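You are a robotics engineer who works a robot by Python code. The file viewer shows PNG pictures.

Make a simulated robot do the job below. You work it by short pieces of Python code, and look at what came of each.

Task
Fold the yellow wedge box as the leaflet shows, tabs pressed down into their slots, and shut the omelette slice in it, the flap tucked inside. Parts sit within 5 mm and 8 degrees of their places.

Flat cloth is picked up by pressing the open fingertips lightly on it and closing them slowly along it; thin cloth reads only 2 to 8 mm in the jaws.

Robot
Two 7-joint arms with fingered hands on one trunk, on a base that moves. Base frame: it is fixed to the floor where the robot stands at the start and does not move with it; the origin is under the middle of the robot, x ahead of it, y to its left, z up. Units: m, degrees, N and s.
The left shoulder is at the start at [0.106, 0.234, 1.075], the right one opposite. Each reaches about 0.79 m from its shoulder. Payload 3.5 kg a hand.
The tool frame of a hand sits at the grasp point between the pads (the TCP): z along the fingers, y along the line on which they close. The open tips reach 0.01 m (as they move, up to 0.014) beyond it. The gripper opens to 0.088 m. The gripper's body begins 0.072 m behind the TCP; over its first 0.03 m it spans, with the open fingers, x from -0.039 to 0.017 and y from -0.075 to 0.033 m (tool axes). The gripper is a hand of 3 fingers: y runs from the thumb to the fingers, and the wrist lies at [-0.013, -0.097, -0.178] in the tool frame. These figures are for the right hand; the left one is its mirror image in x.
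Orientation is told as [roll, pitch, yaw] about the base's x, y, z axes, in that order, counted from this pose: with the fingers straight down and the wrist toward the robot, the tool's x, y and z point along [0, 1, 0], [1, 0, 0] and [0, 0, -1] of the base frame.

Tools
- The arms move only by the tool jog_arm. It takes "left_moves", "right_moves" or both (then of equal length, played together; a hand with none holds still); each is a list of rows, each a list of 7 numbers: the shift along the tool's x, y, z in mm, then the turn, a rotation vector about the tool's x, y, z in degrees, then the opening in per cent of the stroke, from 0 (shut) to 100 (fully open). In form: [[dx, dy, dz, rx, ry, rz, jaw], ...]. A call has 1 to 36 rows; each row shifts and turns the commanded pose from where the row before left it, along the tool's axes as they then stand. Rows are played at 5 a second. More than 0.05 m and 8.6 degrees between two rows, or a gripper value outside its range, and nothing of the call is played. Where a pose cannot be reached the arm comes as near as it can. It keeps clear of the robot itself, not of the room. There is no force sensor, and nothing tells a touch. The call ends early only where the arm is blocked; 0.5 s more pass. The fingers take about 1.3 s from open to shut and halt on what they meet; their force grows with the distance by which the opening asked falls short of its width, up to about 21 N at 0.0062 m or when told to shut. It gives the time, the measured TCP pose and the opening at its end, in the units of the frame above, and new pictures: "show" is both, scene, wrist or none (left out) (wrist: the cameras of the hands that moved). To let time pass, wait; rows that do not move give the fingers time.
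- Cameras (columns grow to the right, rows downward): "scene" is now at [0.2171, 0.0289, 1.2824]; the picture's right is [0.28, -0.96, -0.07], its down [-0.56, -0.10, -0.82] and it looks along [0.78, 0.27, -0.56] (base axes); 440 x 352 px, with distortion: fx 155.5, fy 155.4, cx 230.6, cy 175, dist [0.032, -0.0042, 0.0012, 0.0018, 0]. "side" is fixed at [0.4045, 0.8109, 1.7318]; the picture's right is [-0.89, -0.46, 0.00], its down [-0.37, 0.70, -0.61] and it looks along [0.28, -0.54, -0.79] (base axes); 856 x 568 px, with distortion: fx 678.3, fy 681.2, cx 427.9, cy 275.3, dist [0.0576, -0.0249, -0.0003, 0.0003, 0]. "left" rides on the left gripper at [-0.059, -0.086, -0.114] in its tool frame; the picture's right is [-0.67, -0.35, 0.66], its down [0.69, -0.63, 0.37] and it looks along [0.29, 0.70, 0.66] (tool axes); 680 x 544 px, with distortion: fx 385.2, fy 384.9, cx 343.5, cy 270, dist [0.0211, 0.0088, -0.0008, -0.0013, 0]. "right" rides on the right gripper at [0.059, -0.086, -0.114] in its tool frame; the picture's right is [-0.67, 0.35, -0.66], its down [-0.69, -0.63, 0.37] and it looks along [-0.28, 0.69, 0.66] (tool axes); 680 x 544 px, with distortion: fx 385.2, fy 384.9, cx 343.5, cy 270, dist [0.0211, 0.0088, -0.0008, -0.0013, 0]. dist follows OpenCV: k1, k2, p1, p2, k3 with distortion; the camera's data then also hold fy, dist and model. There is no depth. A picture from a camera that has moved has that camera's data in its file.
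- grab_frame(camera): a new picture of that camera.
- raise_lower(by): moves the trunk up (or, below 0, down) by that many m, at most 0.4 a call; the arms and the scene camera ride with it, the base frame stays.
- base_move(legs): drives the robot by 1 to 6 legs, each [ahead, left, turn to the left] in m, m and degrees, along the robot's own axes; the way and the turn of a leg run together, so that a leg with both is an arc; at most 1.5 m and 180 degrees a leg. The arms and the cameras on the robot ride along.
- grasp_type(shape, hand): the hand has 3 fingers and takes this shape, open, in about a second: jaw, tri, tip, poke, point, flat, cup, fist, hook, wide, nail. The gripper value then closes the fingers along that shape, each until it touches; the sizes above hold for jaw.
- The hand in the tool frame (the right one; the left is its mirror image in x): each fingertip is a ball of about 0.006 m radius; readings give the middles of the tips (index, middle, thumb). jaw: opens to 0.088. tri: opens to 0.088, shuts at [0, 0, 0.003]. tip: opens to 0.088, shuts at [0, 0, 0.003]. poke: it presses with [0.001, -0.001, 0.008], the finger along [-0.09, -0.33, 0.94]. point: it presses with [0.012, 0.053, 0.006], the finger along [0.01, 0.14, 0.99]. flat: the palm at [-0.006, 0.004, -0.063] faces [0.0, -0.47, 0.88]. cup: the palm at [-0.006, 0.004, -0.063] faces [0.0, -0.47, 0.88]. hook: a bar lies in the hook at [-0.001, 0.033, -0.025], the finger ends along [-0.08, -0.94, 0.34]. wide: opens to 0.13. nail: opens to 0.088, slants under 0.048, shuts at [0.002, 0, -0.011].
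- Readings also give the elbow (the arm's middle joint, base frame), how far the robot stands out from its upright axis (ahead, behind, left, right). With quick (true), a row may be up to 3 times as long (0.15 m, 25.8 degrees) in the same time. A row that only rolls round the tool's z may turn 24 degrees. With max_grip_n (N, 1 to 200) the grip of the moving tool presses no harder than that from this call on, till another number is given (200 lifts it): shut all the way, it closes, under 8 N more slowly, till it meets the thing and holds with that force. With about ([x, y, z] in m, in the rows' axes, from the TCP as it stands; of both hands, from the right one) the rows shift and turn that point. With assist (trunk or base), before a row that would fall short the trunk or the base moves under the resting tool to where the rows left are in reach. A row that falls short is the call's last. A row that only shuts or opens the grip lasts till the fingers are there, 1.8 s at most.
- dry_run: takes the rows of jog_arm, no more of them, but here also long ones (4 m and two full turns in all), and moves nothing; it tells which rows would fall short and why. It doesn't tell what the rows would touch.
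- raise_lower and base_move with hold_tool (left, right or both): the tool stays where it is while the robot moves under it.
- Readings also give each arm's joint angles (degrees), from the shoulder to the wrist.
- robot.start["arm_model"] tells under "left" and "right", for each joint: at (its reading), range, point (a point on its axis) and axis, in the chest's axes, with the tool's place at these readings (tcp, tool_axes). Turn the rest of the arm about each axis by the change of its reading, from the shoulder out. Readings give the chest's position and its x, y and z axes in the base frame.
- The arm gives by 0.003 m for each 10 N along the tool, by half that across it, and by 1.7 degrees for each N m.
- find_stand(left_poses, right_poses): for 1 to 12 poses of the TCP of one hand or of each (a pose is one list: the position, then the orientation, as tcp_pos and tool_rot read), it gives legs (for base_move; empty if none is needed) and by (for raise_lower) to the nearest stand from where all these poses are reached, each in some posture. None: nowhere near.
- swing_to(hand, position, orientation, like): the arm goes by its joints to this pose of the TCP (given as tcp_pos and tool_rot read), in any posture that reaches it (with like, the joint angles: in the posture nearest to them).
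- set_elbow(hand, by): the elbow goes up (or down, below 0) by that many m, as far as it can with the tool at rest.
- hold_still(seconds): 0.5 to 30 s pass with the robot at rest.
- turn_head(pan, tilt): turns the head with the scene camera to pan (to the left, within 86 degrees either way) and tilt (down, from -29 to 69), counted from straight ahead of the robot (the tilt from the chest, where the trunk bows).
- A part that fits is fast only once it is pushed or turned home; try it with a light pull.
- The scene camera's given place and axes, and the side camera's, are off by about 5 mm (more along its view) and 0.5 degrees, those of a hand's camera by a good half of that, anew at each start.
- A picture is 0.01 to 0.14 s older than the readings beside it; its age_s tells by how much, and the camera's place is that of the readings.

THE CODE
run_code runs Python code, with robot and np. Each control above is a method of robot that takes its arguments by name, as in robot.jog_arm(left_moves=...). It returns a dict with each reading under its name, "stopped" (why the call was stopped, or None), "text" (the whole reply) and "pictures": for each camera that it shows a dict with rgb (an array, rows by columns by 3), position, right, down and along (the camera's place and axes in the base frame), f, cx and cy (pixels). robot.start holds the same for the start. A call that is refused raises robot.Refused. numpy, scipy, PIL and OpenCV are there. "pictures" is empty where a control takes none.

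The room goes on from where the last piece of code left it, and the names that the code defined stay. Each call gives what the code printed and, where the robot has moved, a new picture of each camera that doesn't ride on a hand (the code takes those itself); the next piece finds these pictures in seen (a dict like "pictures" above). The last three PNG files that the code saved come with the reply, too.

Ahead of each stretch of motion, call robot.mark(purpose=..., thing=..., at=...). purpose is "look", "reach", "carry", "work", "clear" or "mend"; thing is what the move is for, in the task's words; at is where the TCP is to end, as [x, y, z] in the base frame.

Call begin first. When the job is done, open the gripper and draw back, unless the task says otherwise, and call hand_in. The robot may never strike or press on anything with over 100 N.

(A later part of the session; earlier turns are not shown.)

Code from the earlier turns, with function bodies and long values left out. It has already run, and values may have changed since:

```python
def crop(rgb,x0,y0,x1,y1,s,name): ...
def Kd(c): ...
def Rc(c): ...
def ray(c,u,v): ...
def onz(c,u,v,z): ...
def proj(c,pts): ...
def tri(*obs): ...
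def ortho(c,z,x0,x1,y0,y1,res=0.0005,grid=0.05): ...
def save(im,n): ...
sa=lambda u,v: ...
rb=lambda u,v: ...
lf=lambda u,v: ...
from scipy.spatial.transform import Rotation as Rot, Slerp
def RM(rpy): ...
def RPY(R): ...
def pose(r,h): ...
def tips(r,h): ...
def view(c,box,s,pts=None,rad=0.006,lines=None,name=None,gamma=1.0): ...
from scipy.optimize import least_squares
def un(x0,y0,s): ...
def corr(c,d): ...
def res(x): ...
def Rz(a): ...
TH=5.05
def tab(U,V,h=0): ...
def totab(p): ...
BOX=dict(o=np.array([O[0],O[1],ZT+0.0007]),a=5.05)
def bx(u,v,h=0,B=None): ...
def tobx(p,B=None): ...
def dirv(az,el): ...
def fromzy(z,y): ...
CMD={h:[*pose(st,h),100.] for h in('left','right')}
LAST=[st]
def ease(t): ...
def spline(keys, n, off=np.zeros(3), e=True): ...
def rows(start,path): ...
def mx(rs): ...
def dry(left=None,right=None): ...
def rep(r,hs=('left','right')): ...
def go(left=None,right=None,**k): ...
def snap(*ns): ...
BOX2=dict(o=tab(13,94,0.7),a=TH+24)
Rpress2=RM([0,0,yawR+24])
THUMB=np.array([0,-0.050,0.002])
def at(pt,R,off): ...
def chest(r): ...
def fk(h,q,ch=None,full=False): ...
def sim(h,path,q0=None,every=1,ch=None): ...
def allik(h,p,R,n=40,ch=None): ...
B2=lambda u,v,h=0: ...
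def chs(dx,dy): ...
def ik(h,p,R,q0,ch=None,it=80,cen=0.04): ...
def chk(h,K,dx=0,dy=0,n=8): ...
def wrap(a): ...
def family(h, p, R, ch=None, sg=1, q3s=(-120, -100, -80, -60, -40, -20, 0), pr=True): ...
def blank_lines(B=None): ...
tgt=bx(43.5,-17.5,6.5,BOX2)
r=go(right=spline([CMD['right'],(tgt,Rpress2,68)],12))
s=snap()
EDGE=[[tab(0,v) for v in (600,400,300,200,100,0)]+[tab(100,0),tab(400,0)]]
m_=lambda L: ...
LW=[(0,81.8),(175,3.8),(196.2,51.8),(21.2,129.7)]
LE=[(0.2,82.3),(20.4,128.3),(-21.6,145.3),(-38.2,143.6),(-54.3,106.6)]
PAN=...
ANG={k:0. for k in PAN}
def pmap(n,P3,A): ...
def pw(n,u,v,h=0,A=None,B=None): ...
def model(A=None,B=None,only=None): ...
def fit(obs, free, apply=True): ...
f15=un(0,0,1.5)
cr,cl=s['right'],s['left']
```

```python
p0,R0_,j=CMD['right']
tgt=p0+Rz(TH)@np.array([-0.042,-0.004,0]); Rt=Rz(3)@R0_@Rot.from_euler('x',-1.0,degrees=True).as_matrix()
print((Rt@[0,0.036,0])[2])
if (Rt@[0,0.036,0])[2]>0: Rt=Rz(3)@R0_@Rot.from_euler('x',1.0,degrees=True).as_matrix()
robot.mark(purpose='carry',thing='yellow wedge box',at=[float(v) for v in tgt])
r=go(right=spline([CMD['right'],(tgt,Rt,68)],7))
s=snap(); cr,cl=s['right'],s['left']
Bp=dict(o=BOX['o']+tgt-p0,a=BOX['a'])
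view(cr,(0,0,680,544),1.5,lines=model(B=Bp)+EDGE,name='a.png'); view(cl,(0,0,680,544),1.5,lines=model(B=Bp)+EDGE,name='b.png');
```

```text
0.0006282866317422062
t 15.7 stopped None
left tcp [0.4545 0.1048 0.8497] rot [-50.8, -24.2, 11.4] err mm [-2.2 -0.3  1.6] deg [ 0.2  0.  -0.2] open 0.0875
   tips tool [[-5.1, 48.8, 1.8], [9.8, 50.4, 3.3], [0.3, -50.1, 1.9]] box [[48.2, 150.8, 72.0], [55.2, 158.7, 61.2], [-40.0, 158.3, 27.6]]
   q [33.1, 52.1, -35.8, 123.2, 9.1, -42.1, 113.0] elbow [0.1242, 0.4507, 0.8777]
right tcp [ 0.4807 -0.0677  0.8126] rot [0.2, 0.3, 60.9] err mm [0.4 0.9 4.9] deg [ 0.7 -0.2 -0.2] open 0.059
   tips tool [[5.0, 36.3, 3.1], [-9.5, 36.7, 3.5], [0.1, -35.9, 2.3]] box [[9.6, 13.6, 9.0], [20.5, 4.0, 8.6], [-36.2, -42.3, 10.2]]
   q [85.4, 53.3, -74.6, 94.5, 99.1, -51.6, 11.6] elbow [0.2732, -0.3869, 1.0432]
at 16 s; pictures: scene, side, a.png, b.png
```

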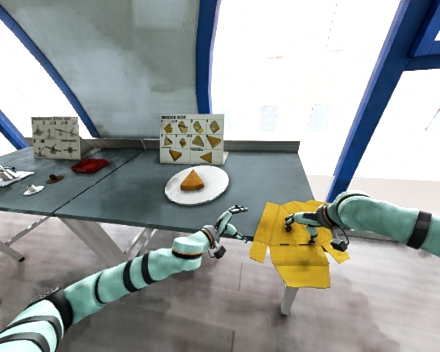

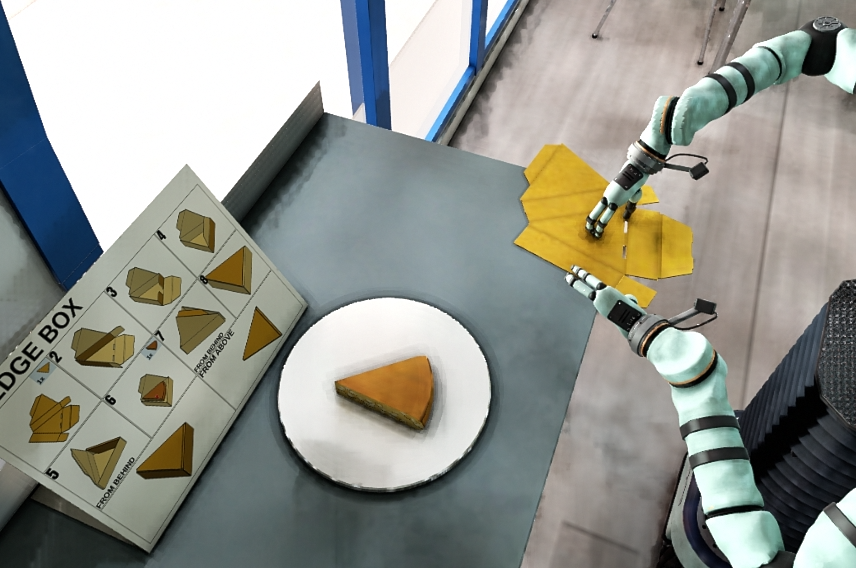

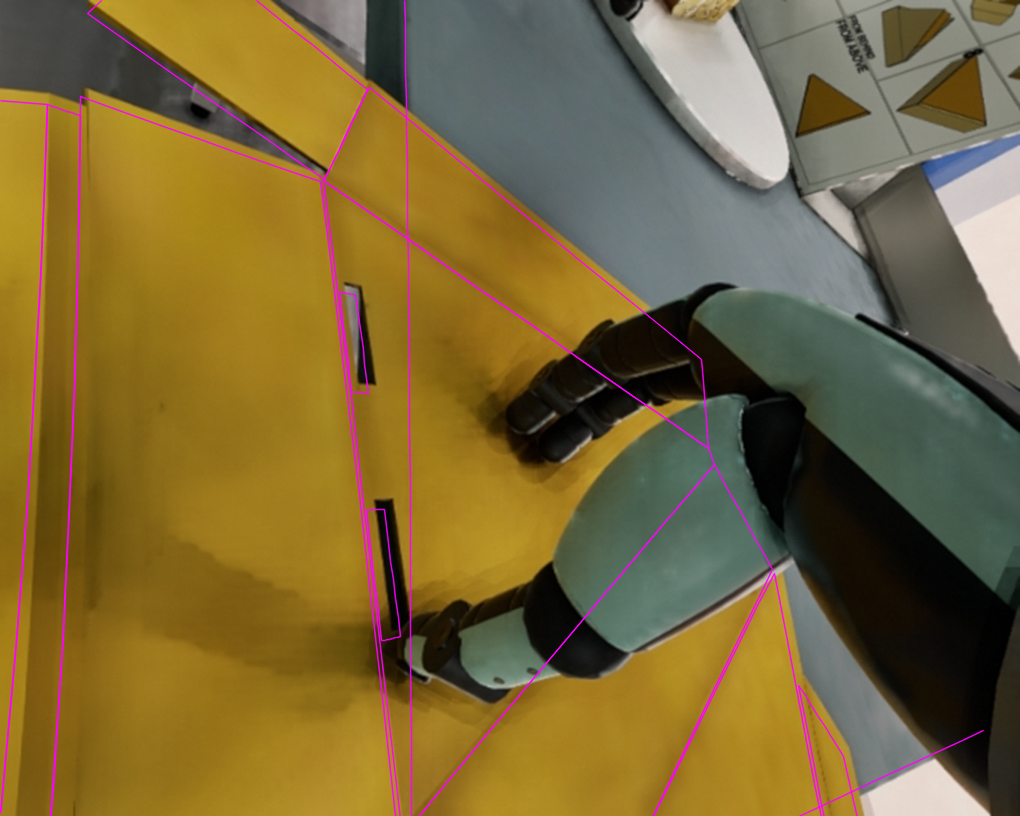

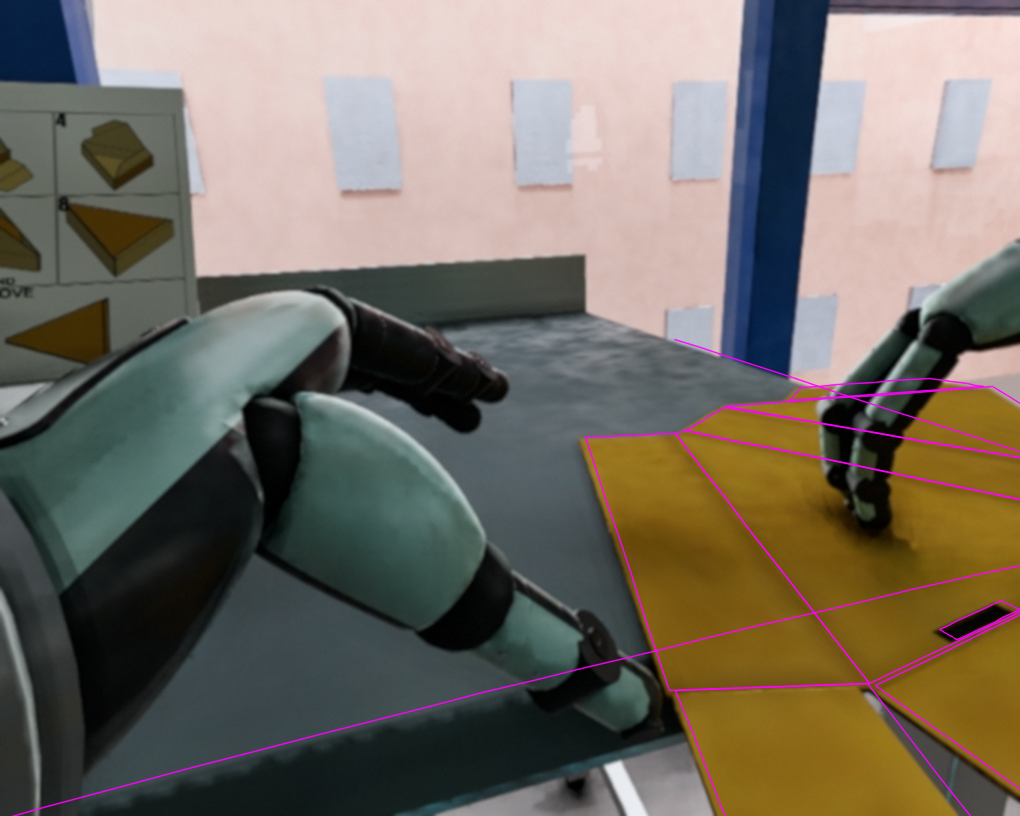

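```python
BOX.update(Bp); BOX['o'][2]=0.801
fit([(cr,f15(329,173),'floor',(0,81.8)),(cr,f15(372,82),'L',(21.2,129.7)),(cr,f15(362,285),'floor',(5.2,45)),(cr,f15(376,384),'floor',(5.2,15.4)),(cr,f15(393,500),'floor',(5.2,-15.4)),
(cl,f15(580,439),'L',(196.2,51.8)),(cl,f15(866,686),'floor',(0,81.8)),(cr,f15(86,89),'E',(-55.4,81))],['x','y','a'])
cA,sA=np.cos(np.radians(24.02)),np.sin(np.radians(24.02))
def wl(s_,n,h,sg=1): # along the crease, outward, up; sg=+1 left wall, -1 right wall
    return bx(s_*cA+n*sA,sg*(81.8-s_*sA+n*cA),h)
def arc(th,r,rho): t=np.radians(th); return r*np.cos(t)+rho*np.sin(t), r*np.sin(t)-rho*np.cos(t)
z=dirv(TH-80,-35); h_=dirv(TH+10,0); w=np.cross(z,h_); w*=np.sign(w[2])
RL2=fromzy(z,np.cos(np.radians(30))*h_+np.sin(np.radians(30))*w)
K=lambda pt,R,off,j=100:(at(pt,R,off),R,j)
p1=spline([CMD['left'],K(wl(-8,72,0),RL2,THUMB),K(wl(-3,64,-17),RL2,THUMB),K(wl(1,44,-19),RL2,THUMB)],8,THUMB)
print([totab(p+R@THUMB).round(0) for p,R,j in p1])
p2=spline([p1[-1],K(wl(2,43,-5),RL2,THUMB)]+[K(wl(2+t/8,*arc(t,41,9)),RL2,THUMB) for t in (25,45,65,85,108)],14,THUMB)
d=dry(left=p1+p2)
if 'every row' in d['text']:
    robot.mark(purpose='reach',thing='left side wall of the wedge box',at=[float(v) for v in p1[-1][0]])
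    r=go(left=p1); s=snap('left','right'); cr,cl=s['right'],s['left']
    view(cr,(0,0,340,272),3,pts=tips(r,'left'),lines=model()+EDGE,name='a.png'); view(cl,(0,0,680,544),1.5,lines=model()+EDGE,name='b.png');
```

```text
res [-1.4  0.7 -1.3 -1.  -1.5  1.7 -1.2  0.6 -1.5 -0.8 -1.4 -1.7 -3.8 -3.3  0.5  1.1]
box [ 0.4476 -0.0543  0.801 ] table [-13.4 108.8   0.5] a 14.6 {'L': 0.0, 'R': 0.0, 'eL': 0.0, 'eR': 0.0, 'lid': 0.0, 'flap': 0.0, 'E': -0.2, 'S': 0.0, 'I': 0.0}
[array([-33., 261.,  26.]), array([-30., 261.,  24.]), array([-26., 262.,  19.]), array([-21., 262.,  11.]), array([-17., 261.,   2.]), array([-14., 254., -15.]), array([-14., 242., -18.]), array([-15., 232., -19.])]
{'left_moves': (22, (np.float64(18.5), np.float64(3.6)))}
every row is in reach
left fingertips at the last pose, as now bent (base frame): [[0.528, 0.01, 0.888], [0.534, 0.018, 0.878], [0.44, 0.02, 0.844]]
t 17.9 stopped None
left tcp [0.4788 0.0676 0.8051] rot [-51.1, -24.3, -3.1] err mm [-1.4  0.6  1.5] deg [-0.1 -0.1  0.1] open 0.0875
   tips tool [[-5.1, 48.8, 1.8], [9.8, 50.4, 3.3], [0.3, -50.1, 1.9]] box [[100.8, 92.5, 26.8], [109.6, 98.3, 16.0], [17.7, 122.6, -17.8]]
   q [43.2, 51.0, -47.1, 105.8, 10.0, -16.4, 100.9] elbow [0.1664, 0.4368, 0.8907]
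right tcp [ 0.4805 -0.0674  0.8122] rot [0.2, 0.4, 61.1] err mm [0.2 1.2 4.5] deg [ 0.6 -0.1  0. ] open 0.0584
   tips tool [[5.0, 36.3, 3.1], [-8.7, 35.4, 2.6], [0.1, -35.9, 2.3]] box [[49.9, 8.8, 7.9], [59.2, -1.3, 8.3], [3.7, -46.9, 9.2]]
   q [85.4, 53.3, -74.7, 94.4, 99.2, -51.6, 11.5] elbow [0.2732, -0.3869, 1.0432]
at 18 s; pictures: scene, side, a.png, b.png
```

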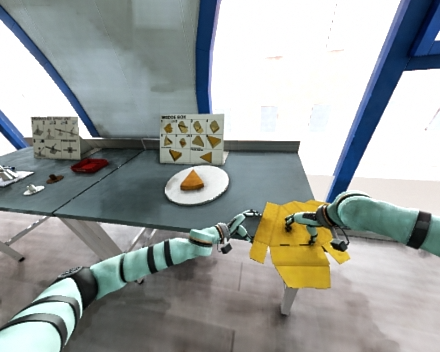

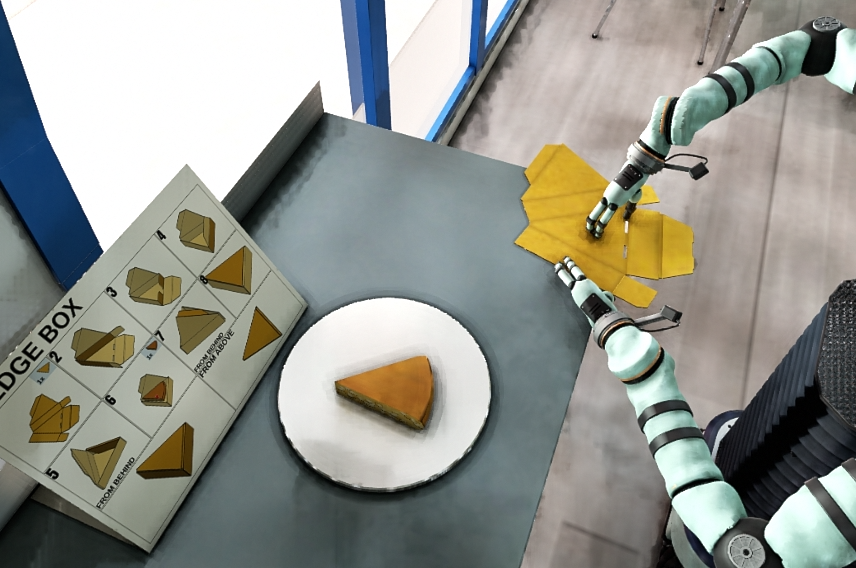

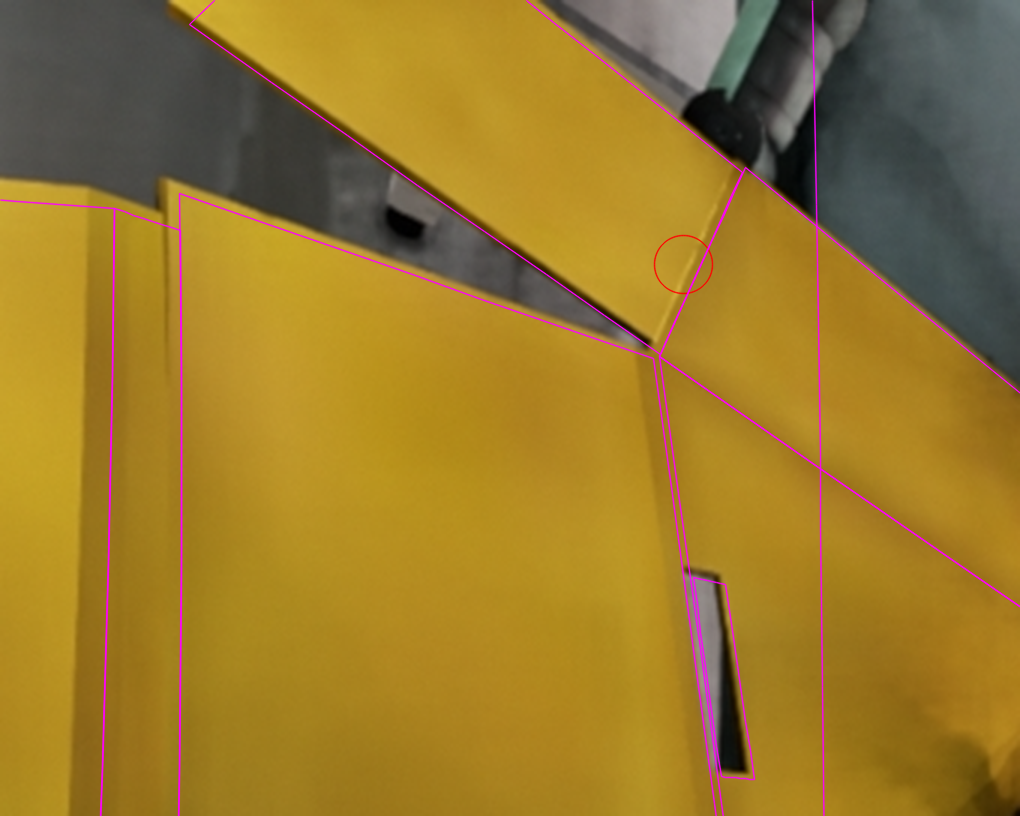

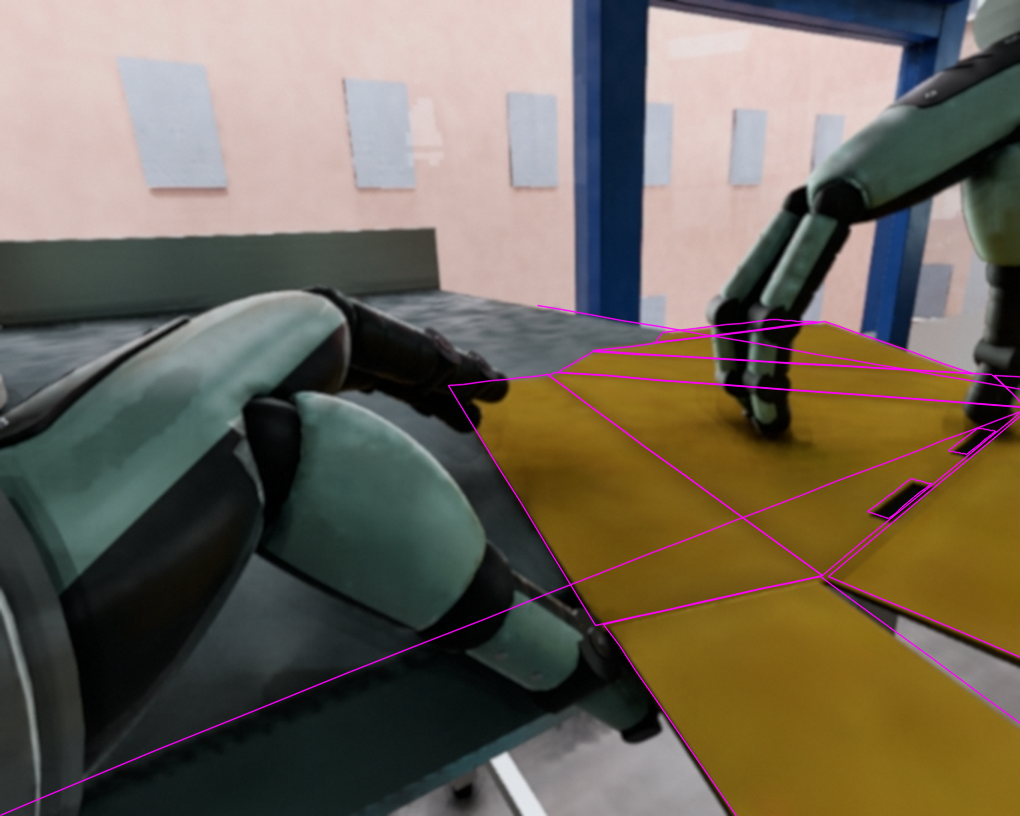

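```python
p2=spline([CMD['left'],K(wl(2,43,-5),RL2,THUMB)]+[K(wl(2+t/6,*arc(t,41,9)),RL2,THUMB) for t in (25,45,65,80)],11,THUMB)
robot.mark(purpose='work',thing='left side wall of the wedge box',at=[float(v) for v in p2[-1][0]])
r=go(left=p2); s=snap('left','right'); cr,cl=s['right'],s['left']; ANG['L']=80
view(cr,(0,0,680,544),1.5,pts=tips(r,'left'),lines=model(only=['floor','L','eL','E']),name='a.png'); view(cl,(0,0,680,544),1.5,lines=model(only=['floor','L','eL','E']),name='b.png');
```

```text
t 20.6 stopped None
left tcp [0.4885 0.0368 0.863 ] rot [-51.1, -24.2, -3.8] err mm [-1.3 -0.3  1.6] deg [-0.1 -0.  -0.6] open 0.0875
   tips tool [[-5.1, 48.8, 1.8], [9.8, 50.4, 3.3], [-0.6, -50.6, 2.0]] box [[102.2, 59.7, 84.6], [111.1, 65.4, 73.8], [18.5, 90.5, 40.5]]
   q [54.3, 52.9, -51.6, 109.8, 15.9, -25.4, 108.1] elbow [0.2036, 0.4277, 0.9274]
right tcp [ 0.4807 -0.0683  0.8125] rot [0.2, 0.5, 61.1] err mm [0.4 0.3 4.8] deg [ 0.5 -0.1  0. ] open 0.0578
   tips tool [[5.0, 36.3, 3.1], [-9.2, 35.2, 3.2], [0.1, -35.9, 2.3]] box [[49.8, 7.9, 8.1], [59.3, -2.7, 8.0], [3.6, -47.8, 9.5]]
   q [85.5, 53.4, -74.7, 94.6, 99.1, -51.8, 11.8] elbow [0.2732, -0.3869, 1.0432]
at 21 s; pictures: scene, side, a.png, b.png
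```

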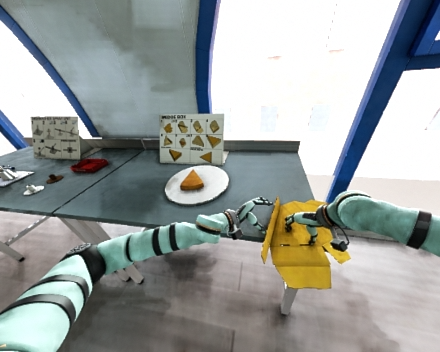

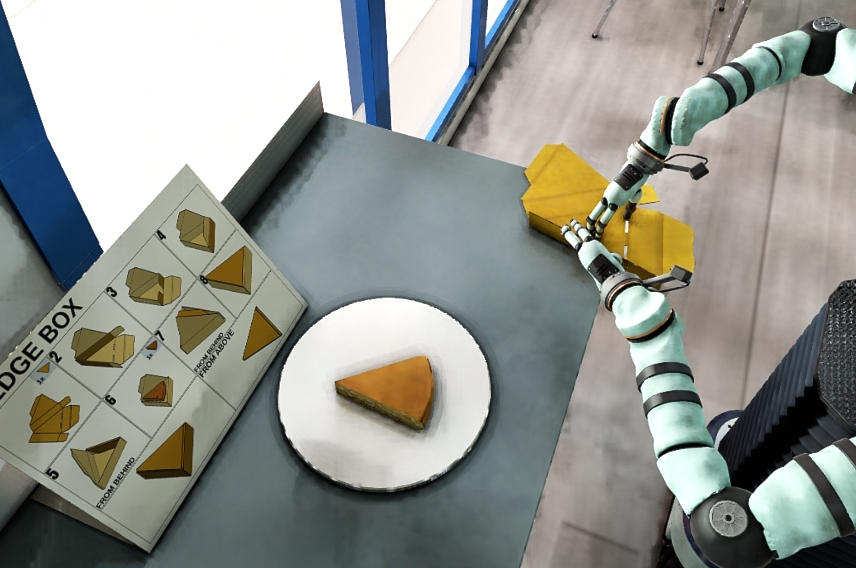

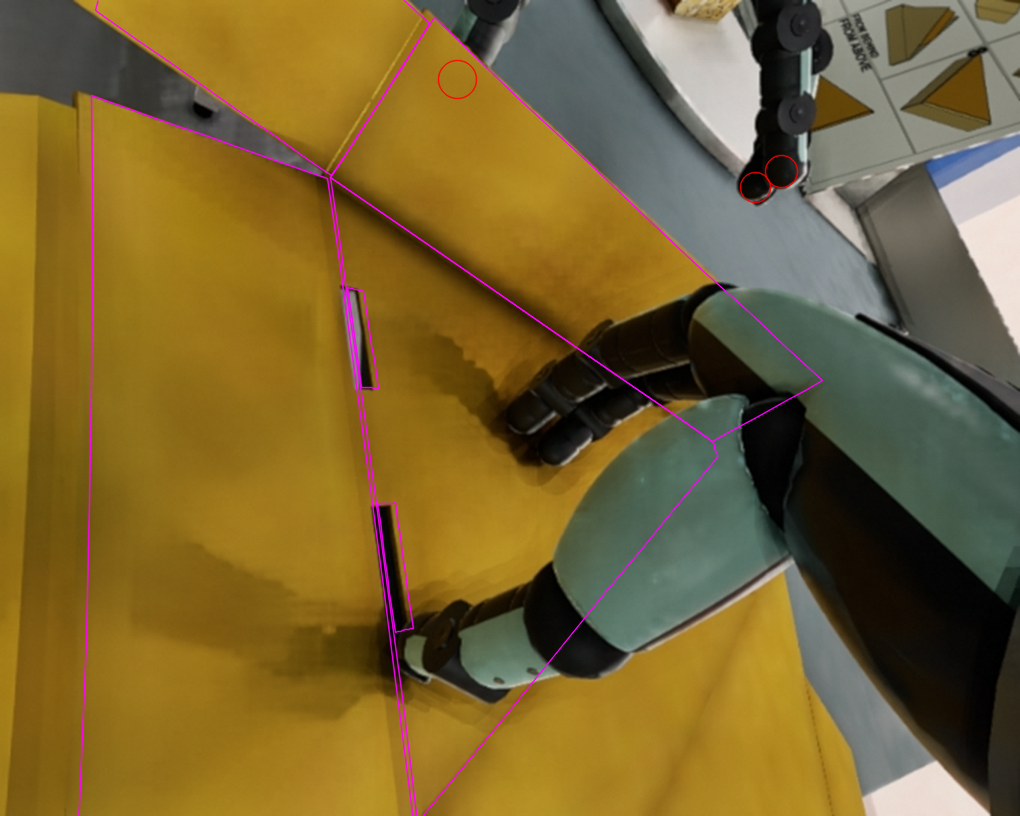

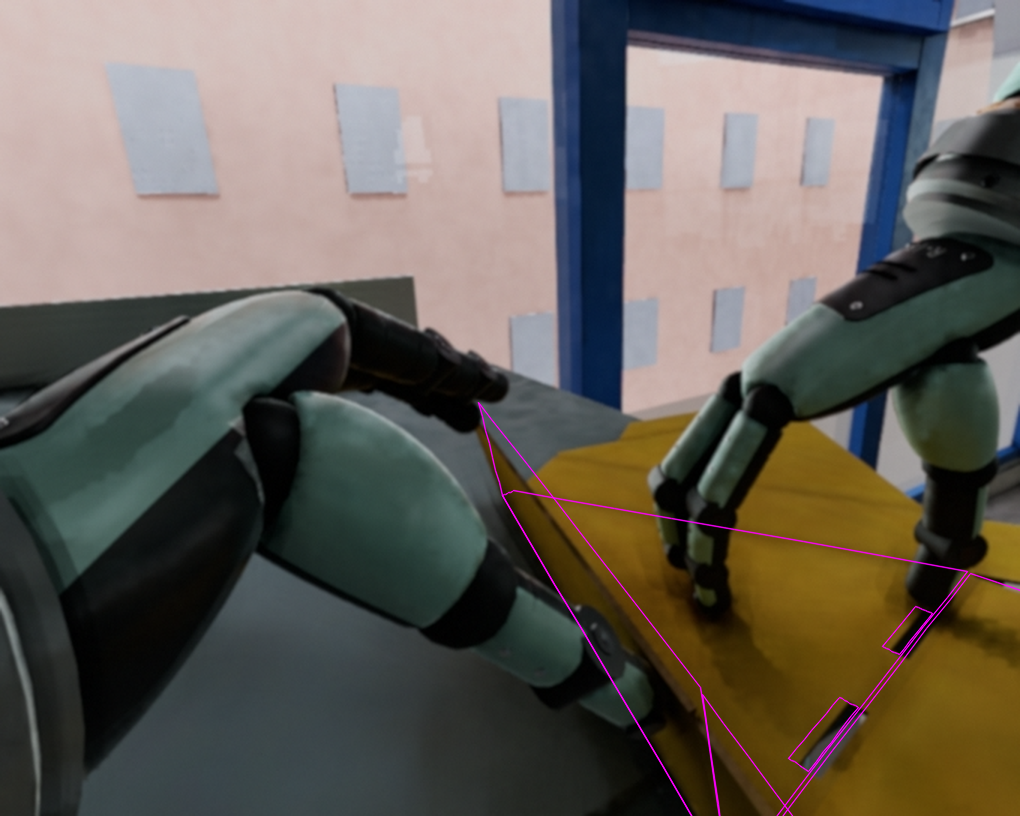

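```python
p3=spline([CMD['left']]+[K(wl(16,*arc(t,41,7)),RL2,THUMB) for t in (95,110)],5,THUMB)
robot.mark(purpose='work',thing='left side wall of the wedge box',at=[float(v) for v in p3[-1][0]])
r=go(left=p3); s=snap('left','right'); cr,cl=s['right'],s['left']; ANG['L']=110
view(cr,(0,0,680,544),1.5,pts=tips(r,'left'),lines=model(only=['floor','L','eL','E']),name='a.png'); view(cl,(0,0,680,544),1.5,lines=model(only=['floor','L','eL','E']),name='b.png');
```

```text
t 22.1 stopped None
left tcp [0.4835 0.013  0.8645] rot [-51.0, -24.2, -3.7] err mm [-3.1 -0.8  1. ] deg [ 0.  -0.  -0.4] open 0.082
   tips tool [[-5.1, 48.8, 1.8], [9.8, 50.4, 3.3], [0.7, -50.3, 1.0]] box [[91.4, 38.0, 86.1], [100.3, 43.8, 75.3], [8.5, 70.0, 41.8]]
   q [55.1, 49.3, -51.8, 109.9, 16.3, -29.5, 108.3] elbow [0.2099, 0.4137, 0.9198]
right tcp [ 0.4805 -0.0688  0.8127] rot [0.1, 0.4, 60.9] err mm [ 0.2 -0.2  5. ] deg [ 0.6 -0.2 -0.2] open 0.058
   tips tool [[5.0, 36.3, 3.1], [-9.2, 35.2, 3.2], [0.1, -35.9, 2.3]] box [[49.6, 7.4, 8.4], [59.1, -3.3, 8.2], [3.2, -48.2, 9.7]]
   q [85.5, 53.4, -74.7, 94.7, 99.0, -51.7, 11.9] elbow [0.2732, -0.3869, 1.0432]
at 22 s; pictures: scene, side, a.png, b.png
```

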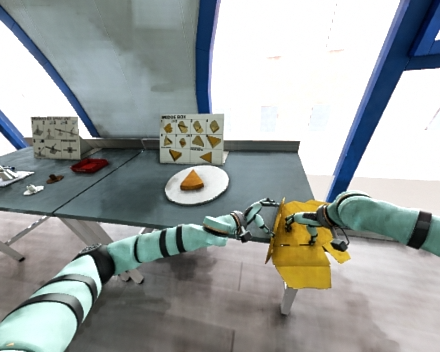

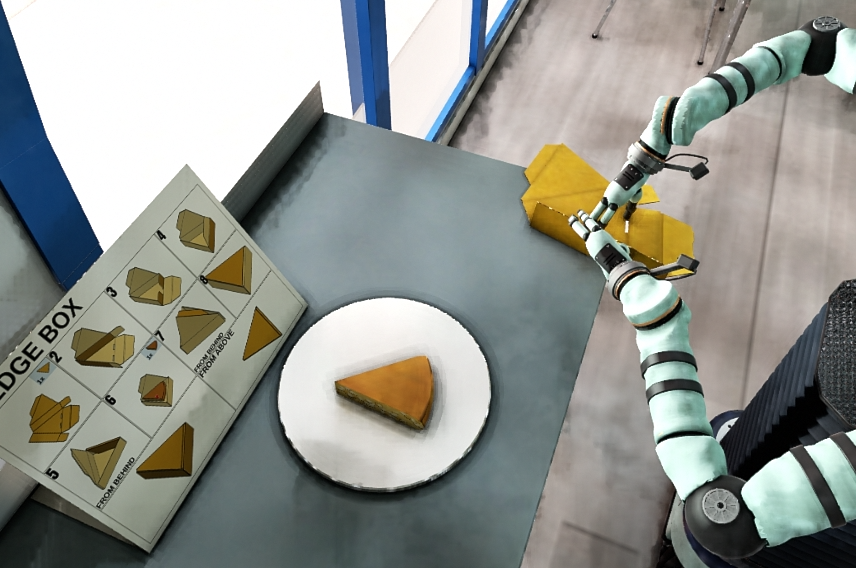

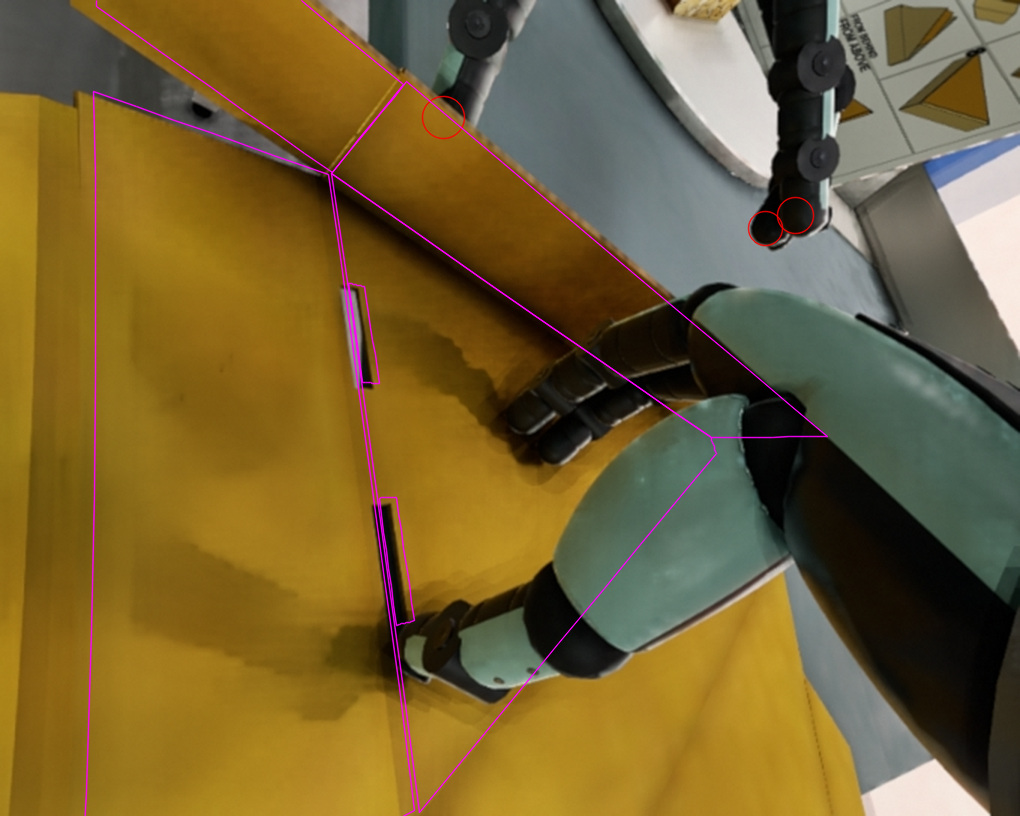

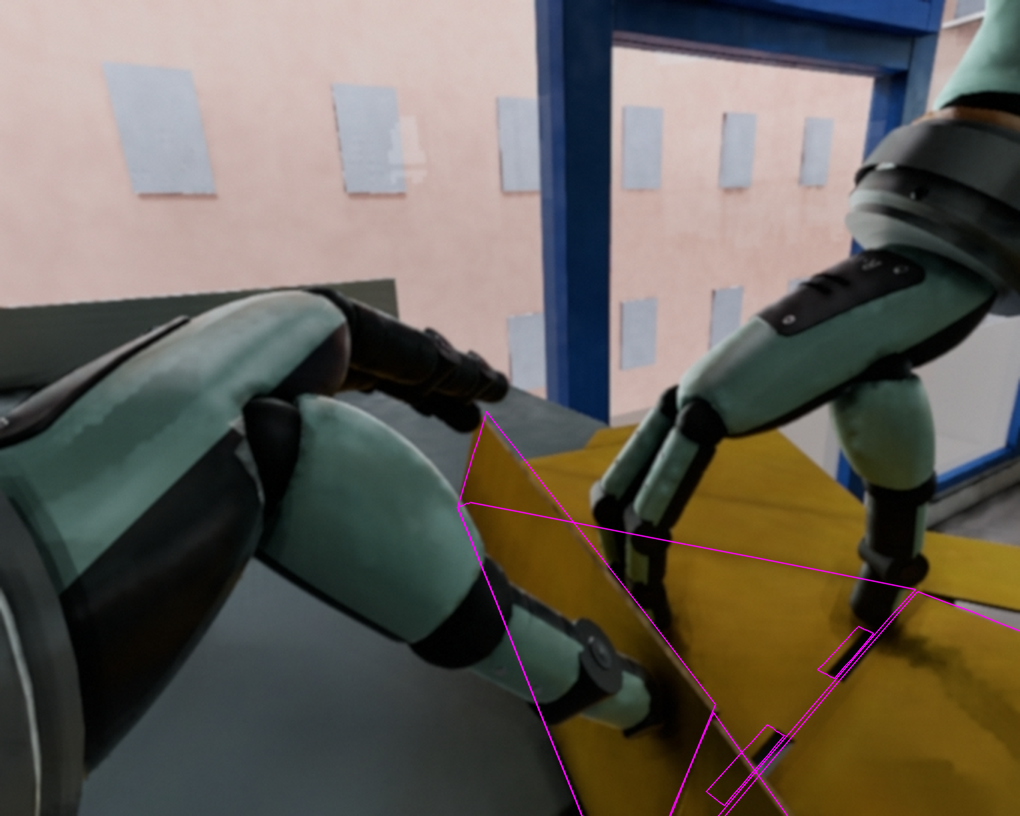

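```python
p4=spline([CMD['left'],K(wl(18,26,42),RL2,THUMB)],5,THUMB)
robot.mark(purpose='clear',thing='left side wall of the wedge box',at=[float(v) for v in p4[-1][0]])
r=go(left=p4); s=snap('left','right'); cr,cl=s['right'],s['left']; ANG['L']=90
view(cr,(0,0,680,544),1.5,pts=tips(r,'left'),lines=model(only=['floor','L','eL','E']),name='a.png'); view(cl,(0,0,680,544),1.5,lines=model(only=['floor','L','eL','E']),name='b.png');
```

```text
t 24.1 stopped None
left tcp [0.4925 0.0468 0.8673] rot [-51.0, -24.2, -3.6] err mm [-1.6  0.3  2.7] deg [ 0.  -0.  -0.3] open 0.0815
   tips tool [[-5.1, 48.8, 1.8], [9.8, 50.4, 3.3], [-1.1, -50.0, 0.9]] box [[108.7, 68.5, 88.9], [117.5, 74.3, 78.1], [25.1, 99.5, 46.1]]
   q [54.4, 54.3, -51.2, 109.3, 17.5, -23.8, 106.7] elbow [0.2019, 0.4328, 0.9322]
right tcp [ 0.4813 -0.0683  0.812 ] rot [-0.1, 0.3, 60.9] err mm [1.  0.3 4.3] deg [ 0.6 -0.4 -0.1] open 0.058
   tips tool [[5.0, 36.3, 3.1], [-8.4, 36.2, 4.4], [0.1, -35.9, 2.3]] box [[50.5, 7.6, 7.7], [60.1, -1.7, 6.4], [4.1, -47.9, 8.9]]
   q [85.5, 53.4, -74.7, 94.7, 98.8, -51.6, 12.0] elbow [0.2732, -0.3869, 1.0432]
at 24 s; pictures: scene, side, a.png, b.png
```

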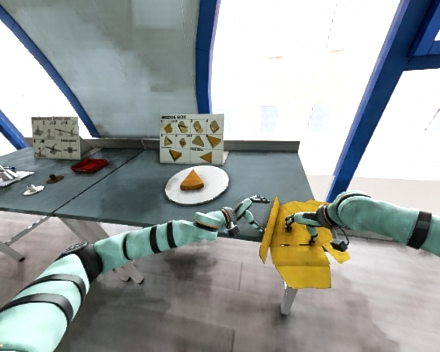

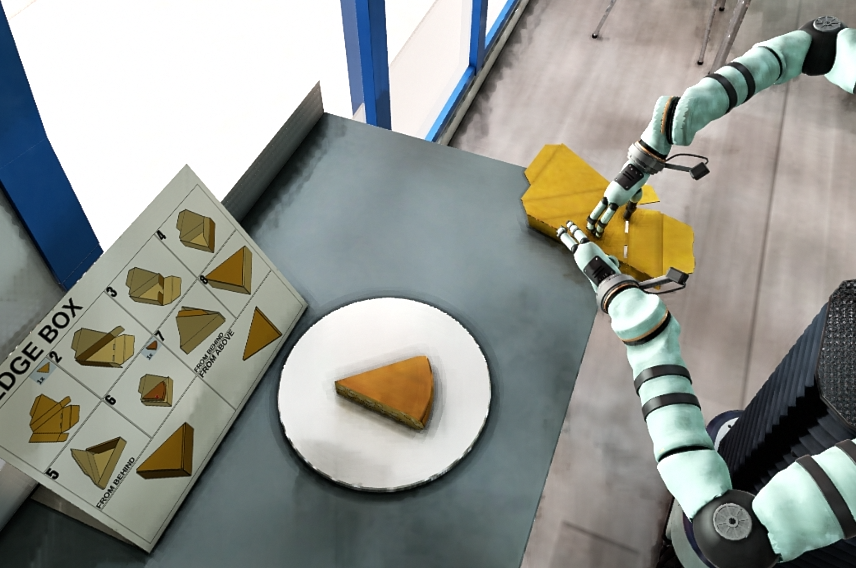

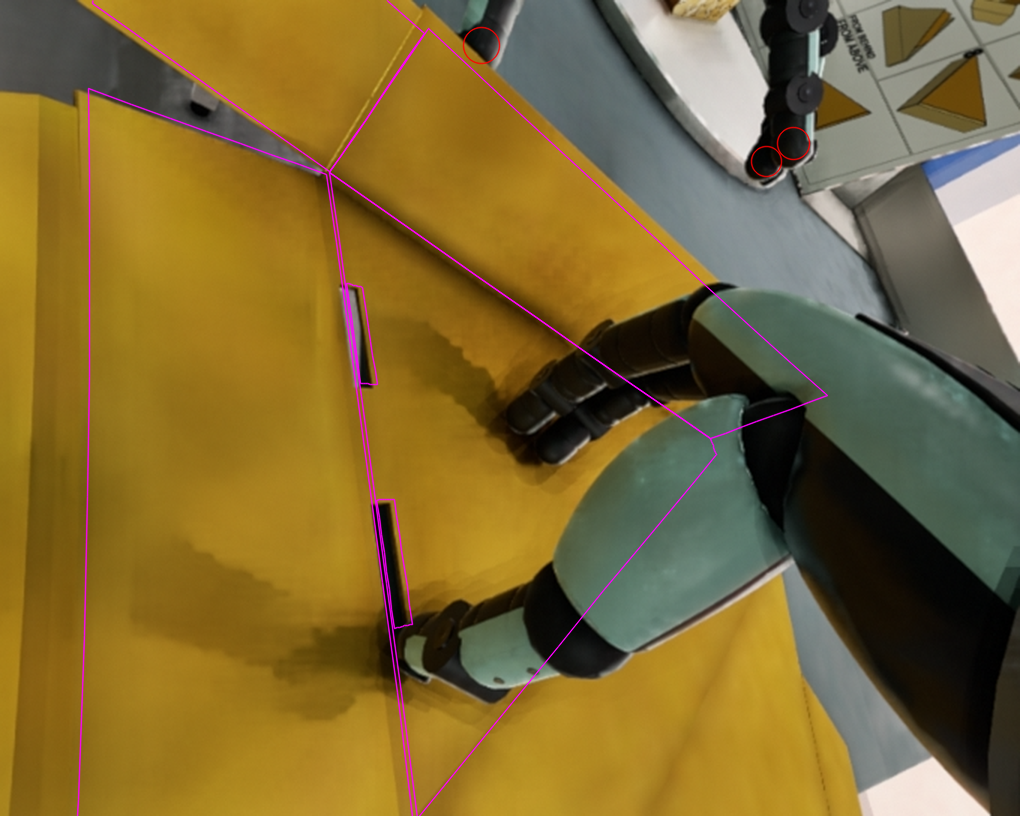

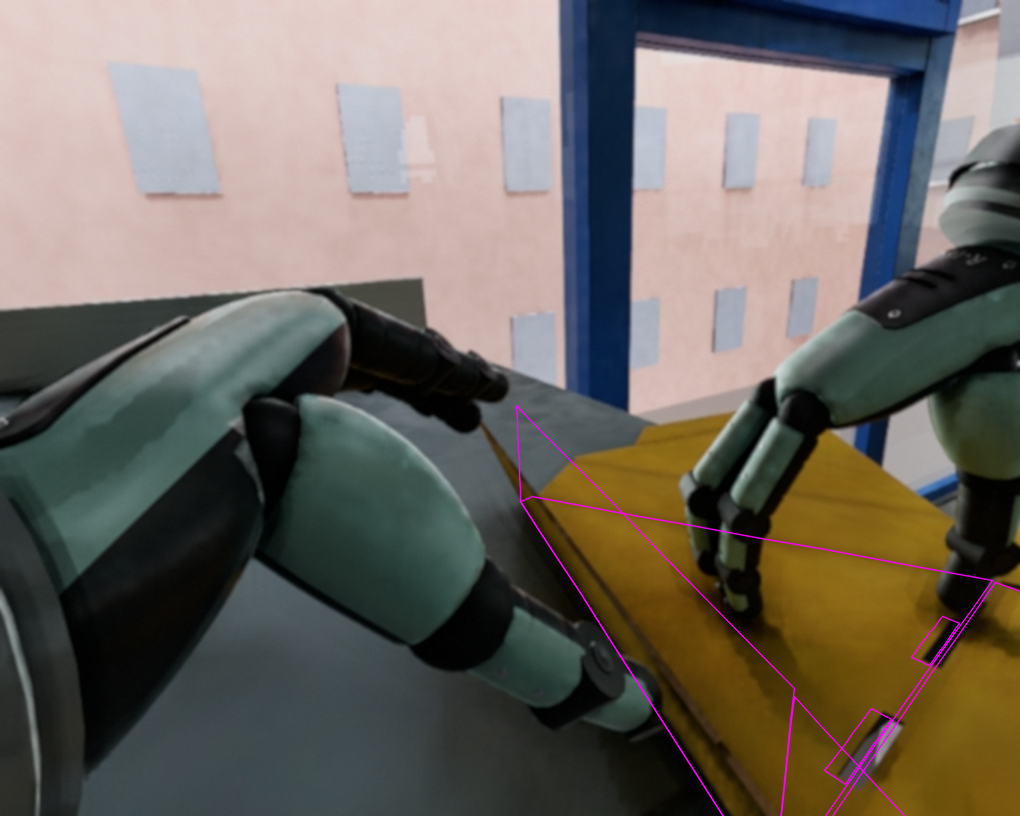

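```python
fit([(cl,f15(722,745),'L',(21.2,129.7)),(cl,f15(483,424),'L',((21.2,129.7),(196.2,51.8))),(cr,f15(427,7),'L',(21.2,129.7))],['L'])
p4=spline([CMD['left'],K(wl(20,46,38),RL2,THUMB)],4,THUMB)
robot.mark(purpose='clear',thing='left side wall of the wedge box',at=[float(v) for v in p4[-1][0]])
r=go(left=p4); s=snap('left','right'); cr,cl=s['right'],s['left']
view(cr,(0,0,680,544),1.5,pts=tips(r,'left'),lines=model(only=['floor','L','eL','E']),name='a.png'); view(cl,(0,0,680,544),1.5,lines=model(only=['floor','L','eL','E']),name='b.png');
```

```text
res [ -3.6 -16.2  -4.9   4.9  -1.5]
box [ 0.4476 -0.0543  0.801 ] table [-13.4 108.8   0.5] a 14.6 {'L': 72.1, 'R': 0.0, 'eL': 0.0, 'eR': 0.0, 'lid': 0.0, 'flap': 0.0, 'E': -0.2, 'S': 0.0, 'I': 0.0}
t 25.5 stopped None
left tcp [0.4973 0.066  0.8616] rot [-51.0, -24.2, -3.6] err mm [-2.   0.1  1. ] deg [ 0.  -0.  -0.3] open 0.0815
   tips tool [[-5.1, 48.8, 1.8], [9.8, 50.4, 3.3], [-1.1, -50.0, 0.9]] box [[118.2, 85.9, 83.2], [127.0, 91.6, 72.4], [34.6, 116.9, 40.4]]
   q [53.6, 56.8, -51.0, 108.0, 17.5, -19.5, 105.4] elbow [0.1979, 0.4436, 0.94]
right tcp [ 0.4813 -0.0684  0.8115] rot [-0.1, 0.4, 61.0] err mm [1.  0.2 3.8] deg [ 0.5 -0.4 -0. ] open 0.0581
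   tips tool [[5.0, 36.3, 3.1], [-9.5, 36.1, 3.5], [0.1, -35.9, 2.3]] box [[50.4, 7.6, 7.1], [60.8, -2.6, 6.8], [4.1, -48.0, 8.5]]
   q [85.5, 53.4, -74.7, 94.7, 98.8, -51.7, 12.0] elbow [0.2732, -0.3869, 1.0432]
at 26 s; pictures: scene, side, a.png, b.png
```

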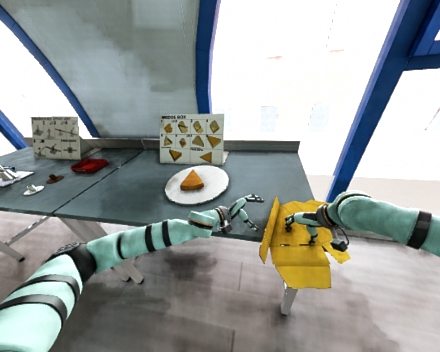

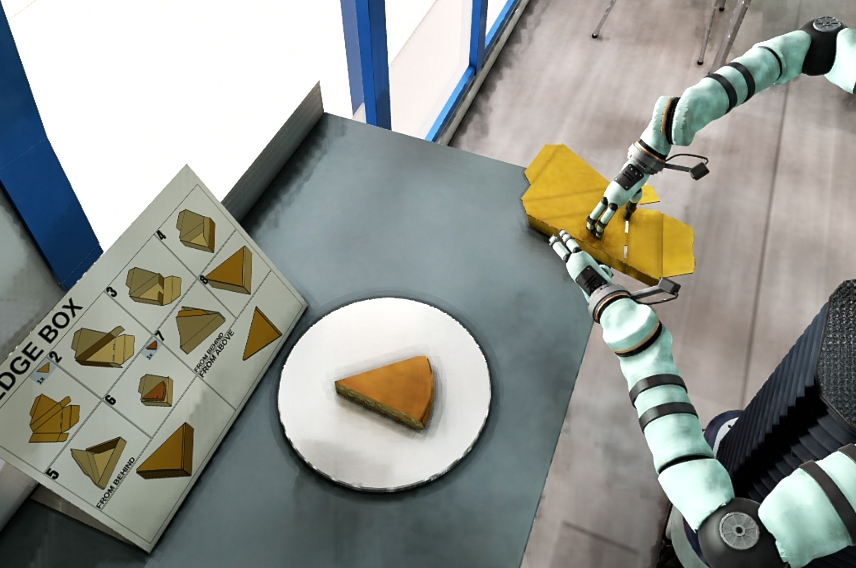

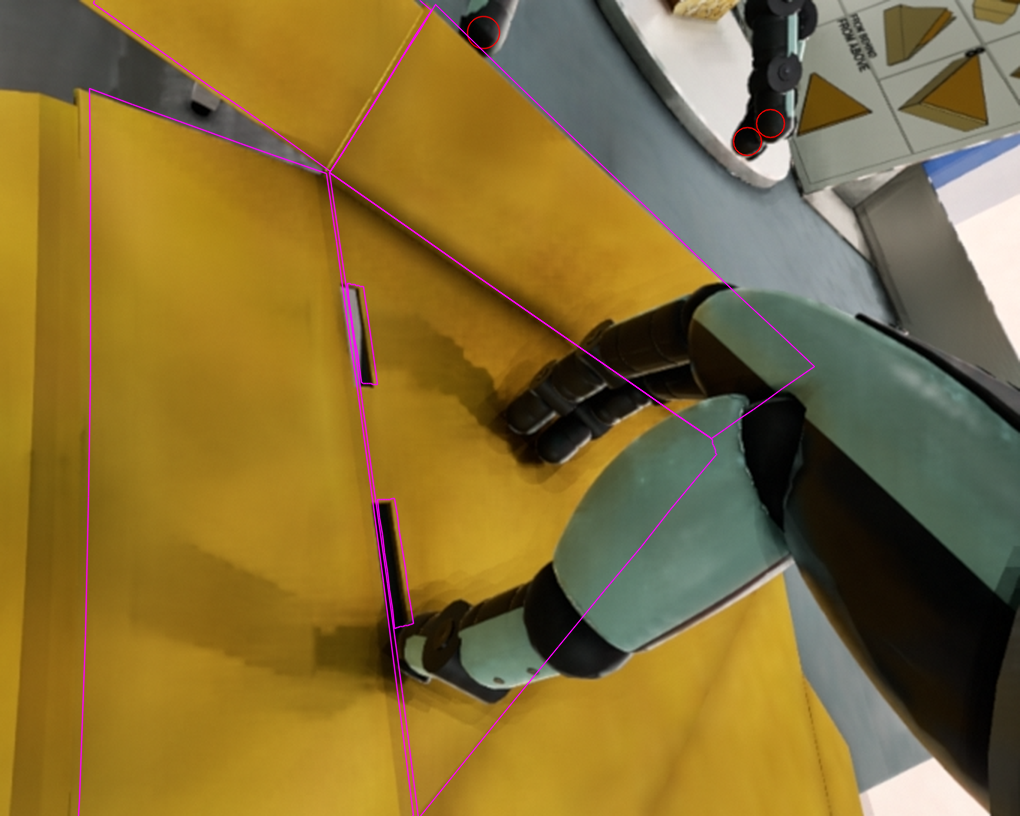

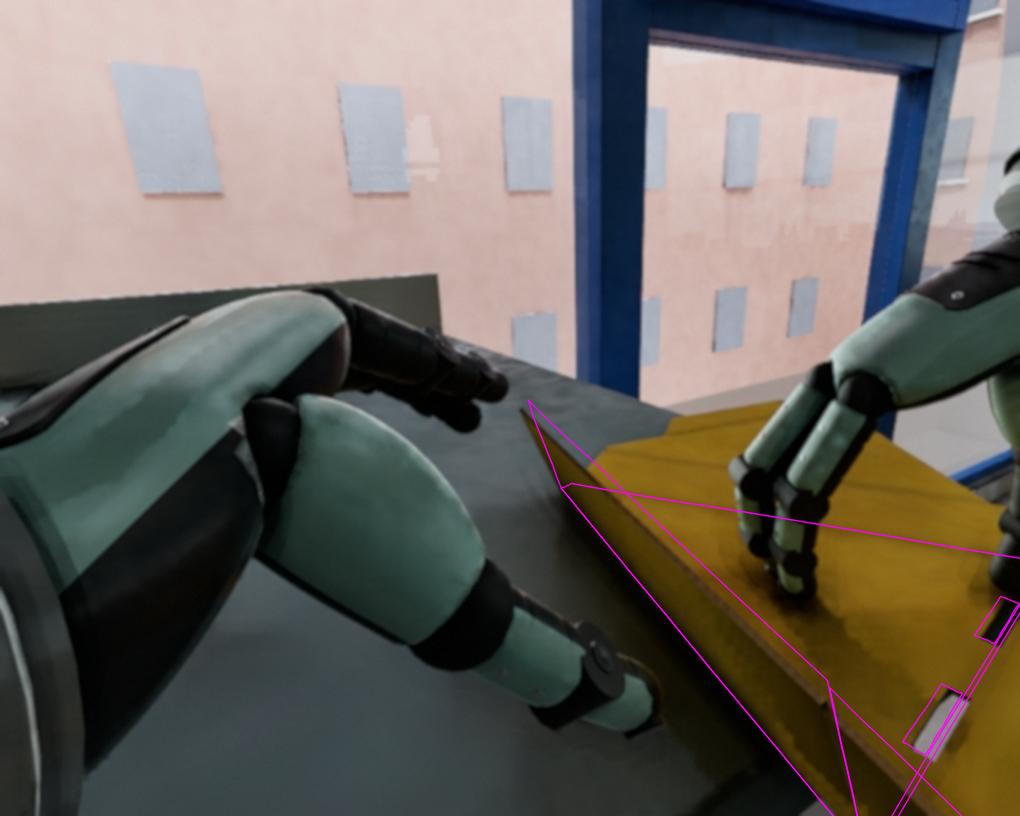

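```python
Rr=CMD['right'][1]; p0=CMD['right'][0]
pn=bx(28,-28,0); pn[2]=p0[2]
up=np.array([0,0,0.008])
pr=[(p0+up,Rr,68)]+spline([(p0+up,Rr,68),(pn+up,Rr,34)],4)+[(pn+up*0.5,Rr,34),(pn,Rr,34)]
robot.mark(purpose='reach',thing='floor of the wedge box',at=[float(v) for v in pn])
pl=spline([CMD['left'],K(wl(18,*arc(68,40,8)),RL2,THUMB)],7,THUMB)
r=go(right=pr,left=pl)
p3=spline([CMD['left']]+[K(wl(18,*arc(t,40,7)),RL2,THUMB) for t in (90,112,135)],8,THUMB)
robot.mark(purpose='work',thing='left side wall of the wedge box',at=[float(v) for v in p3[-1][0]])
if r['right_tcp_pos'][2]-pn[2]>0.002:
    r=go(left=p3); ANG['L']=135
s=snap('left','right'); cr,cl=s['right'],s['left']
view(cr,(0,0,680,544),1.5,pts=tips(r,'left'),lines=model(only=['floor','L','eL','E']),name='a.png'); view(cl,(0,0,680,544),1.5,lines=model(only=['floor','L','eL','E']),name='b.png');
```

```text
t 27.4 stopped None
left tcp [0.4926 0.0435 0.8584] rot [-51.0, -24.2, -3.6] err mm [-0.9  0.5  1.7] deg [ 0.  -0.  -0.3] open 0.0815
   tips tool [[-5.1, 48.8, 1.8], [9.8, 50.4, 3.3], [-1.1, -50.0, 0.9]] box [[108.0, 65.3, 80.0], [116.8, 71.1, 69.2], [24.4, 96.3, 37.2]]
   q [53.3, 52.8, -50.7, 108.4, 16.9, -23.5, 105.5] elbow [0.2005, 0.4311, 0.9266]
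right tcp [ 0.4812 -0.0735  0.8115] rot [0.2, 0.8, 61.0] err mm [-0.6  0.8  3.8] deg [ 0.3  0.1 -0.1] open 0.0318
   tips tool [[5.3, 18.9, 2.7], [-8.8, 21.8, 3.2], [0.3, -22.5, 3.2]] box [[36.8, -9.7, 7.6], [49.0, -17.4, 7.0], [11.8, -43.1, 7.6]]
   q [86.1, 54.2, -75.8, 94.3, 100.3, -51.0, 10.4] elbow [0.2752, -0.3887, 1.0467]
t 29.5 stopped None
left tcp [ 0.4844 -0.001   0.8566] rot [-50.9, -24.2, -3.6] err mm [-1.6  1.2  0.7] deg [ 0.1 -0.  -0.3] open 0.0789
   tips tool [[-5.1, 48.8, 1.8], [9.8, 50.4, 3.3], [-0.6, -47.4, 0.8]] box [[88.8, 24.3, 78.2], [97.6, 30.1, 67.4], [7.7, 54.9, 36.1]]
   q [54.2, 45.4, -50.9, 108.2, 16.5, -30.7, 105.7] elbow [0.2123, 0.3975, 0.9037]
right tcp [ 0.4814 -0.0755  0.8121] rot [0.3, 0.7, 61.0] err mm [-0.4 -1.2  4.4] deg [ 0.4  0.1 -0.1] open 0.0299
   tips tool [[6.1, 20.8, 2.2], [-8.6, 20.0, 3.6], [0.3, -22.5, 3.2]] box [[37.2, -9.8, 8.7], [47.3, -20.5, 7.2], [11.5, -45.1, 8.2]]
   q [86.0, 54.2, -75.7, 94.3, 100.5, -51.0, 10.2] elbow [0.2752, -0.3887, 1.0467]
at 30 s; pictures: scene, side, a.png, b.png
```

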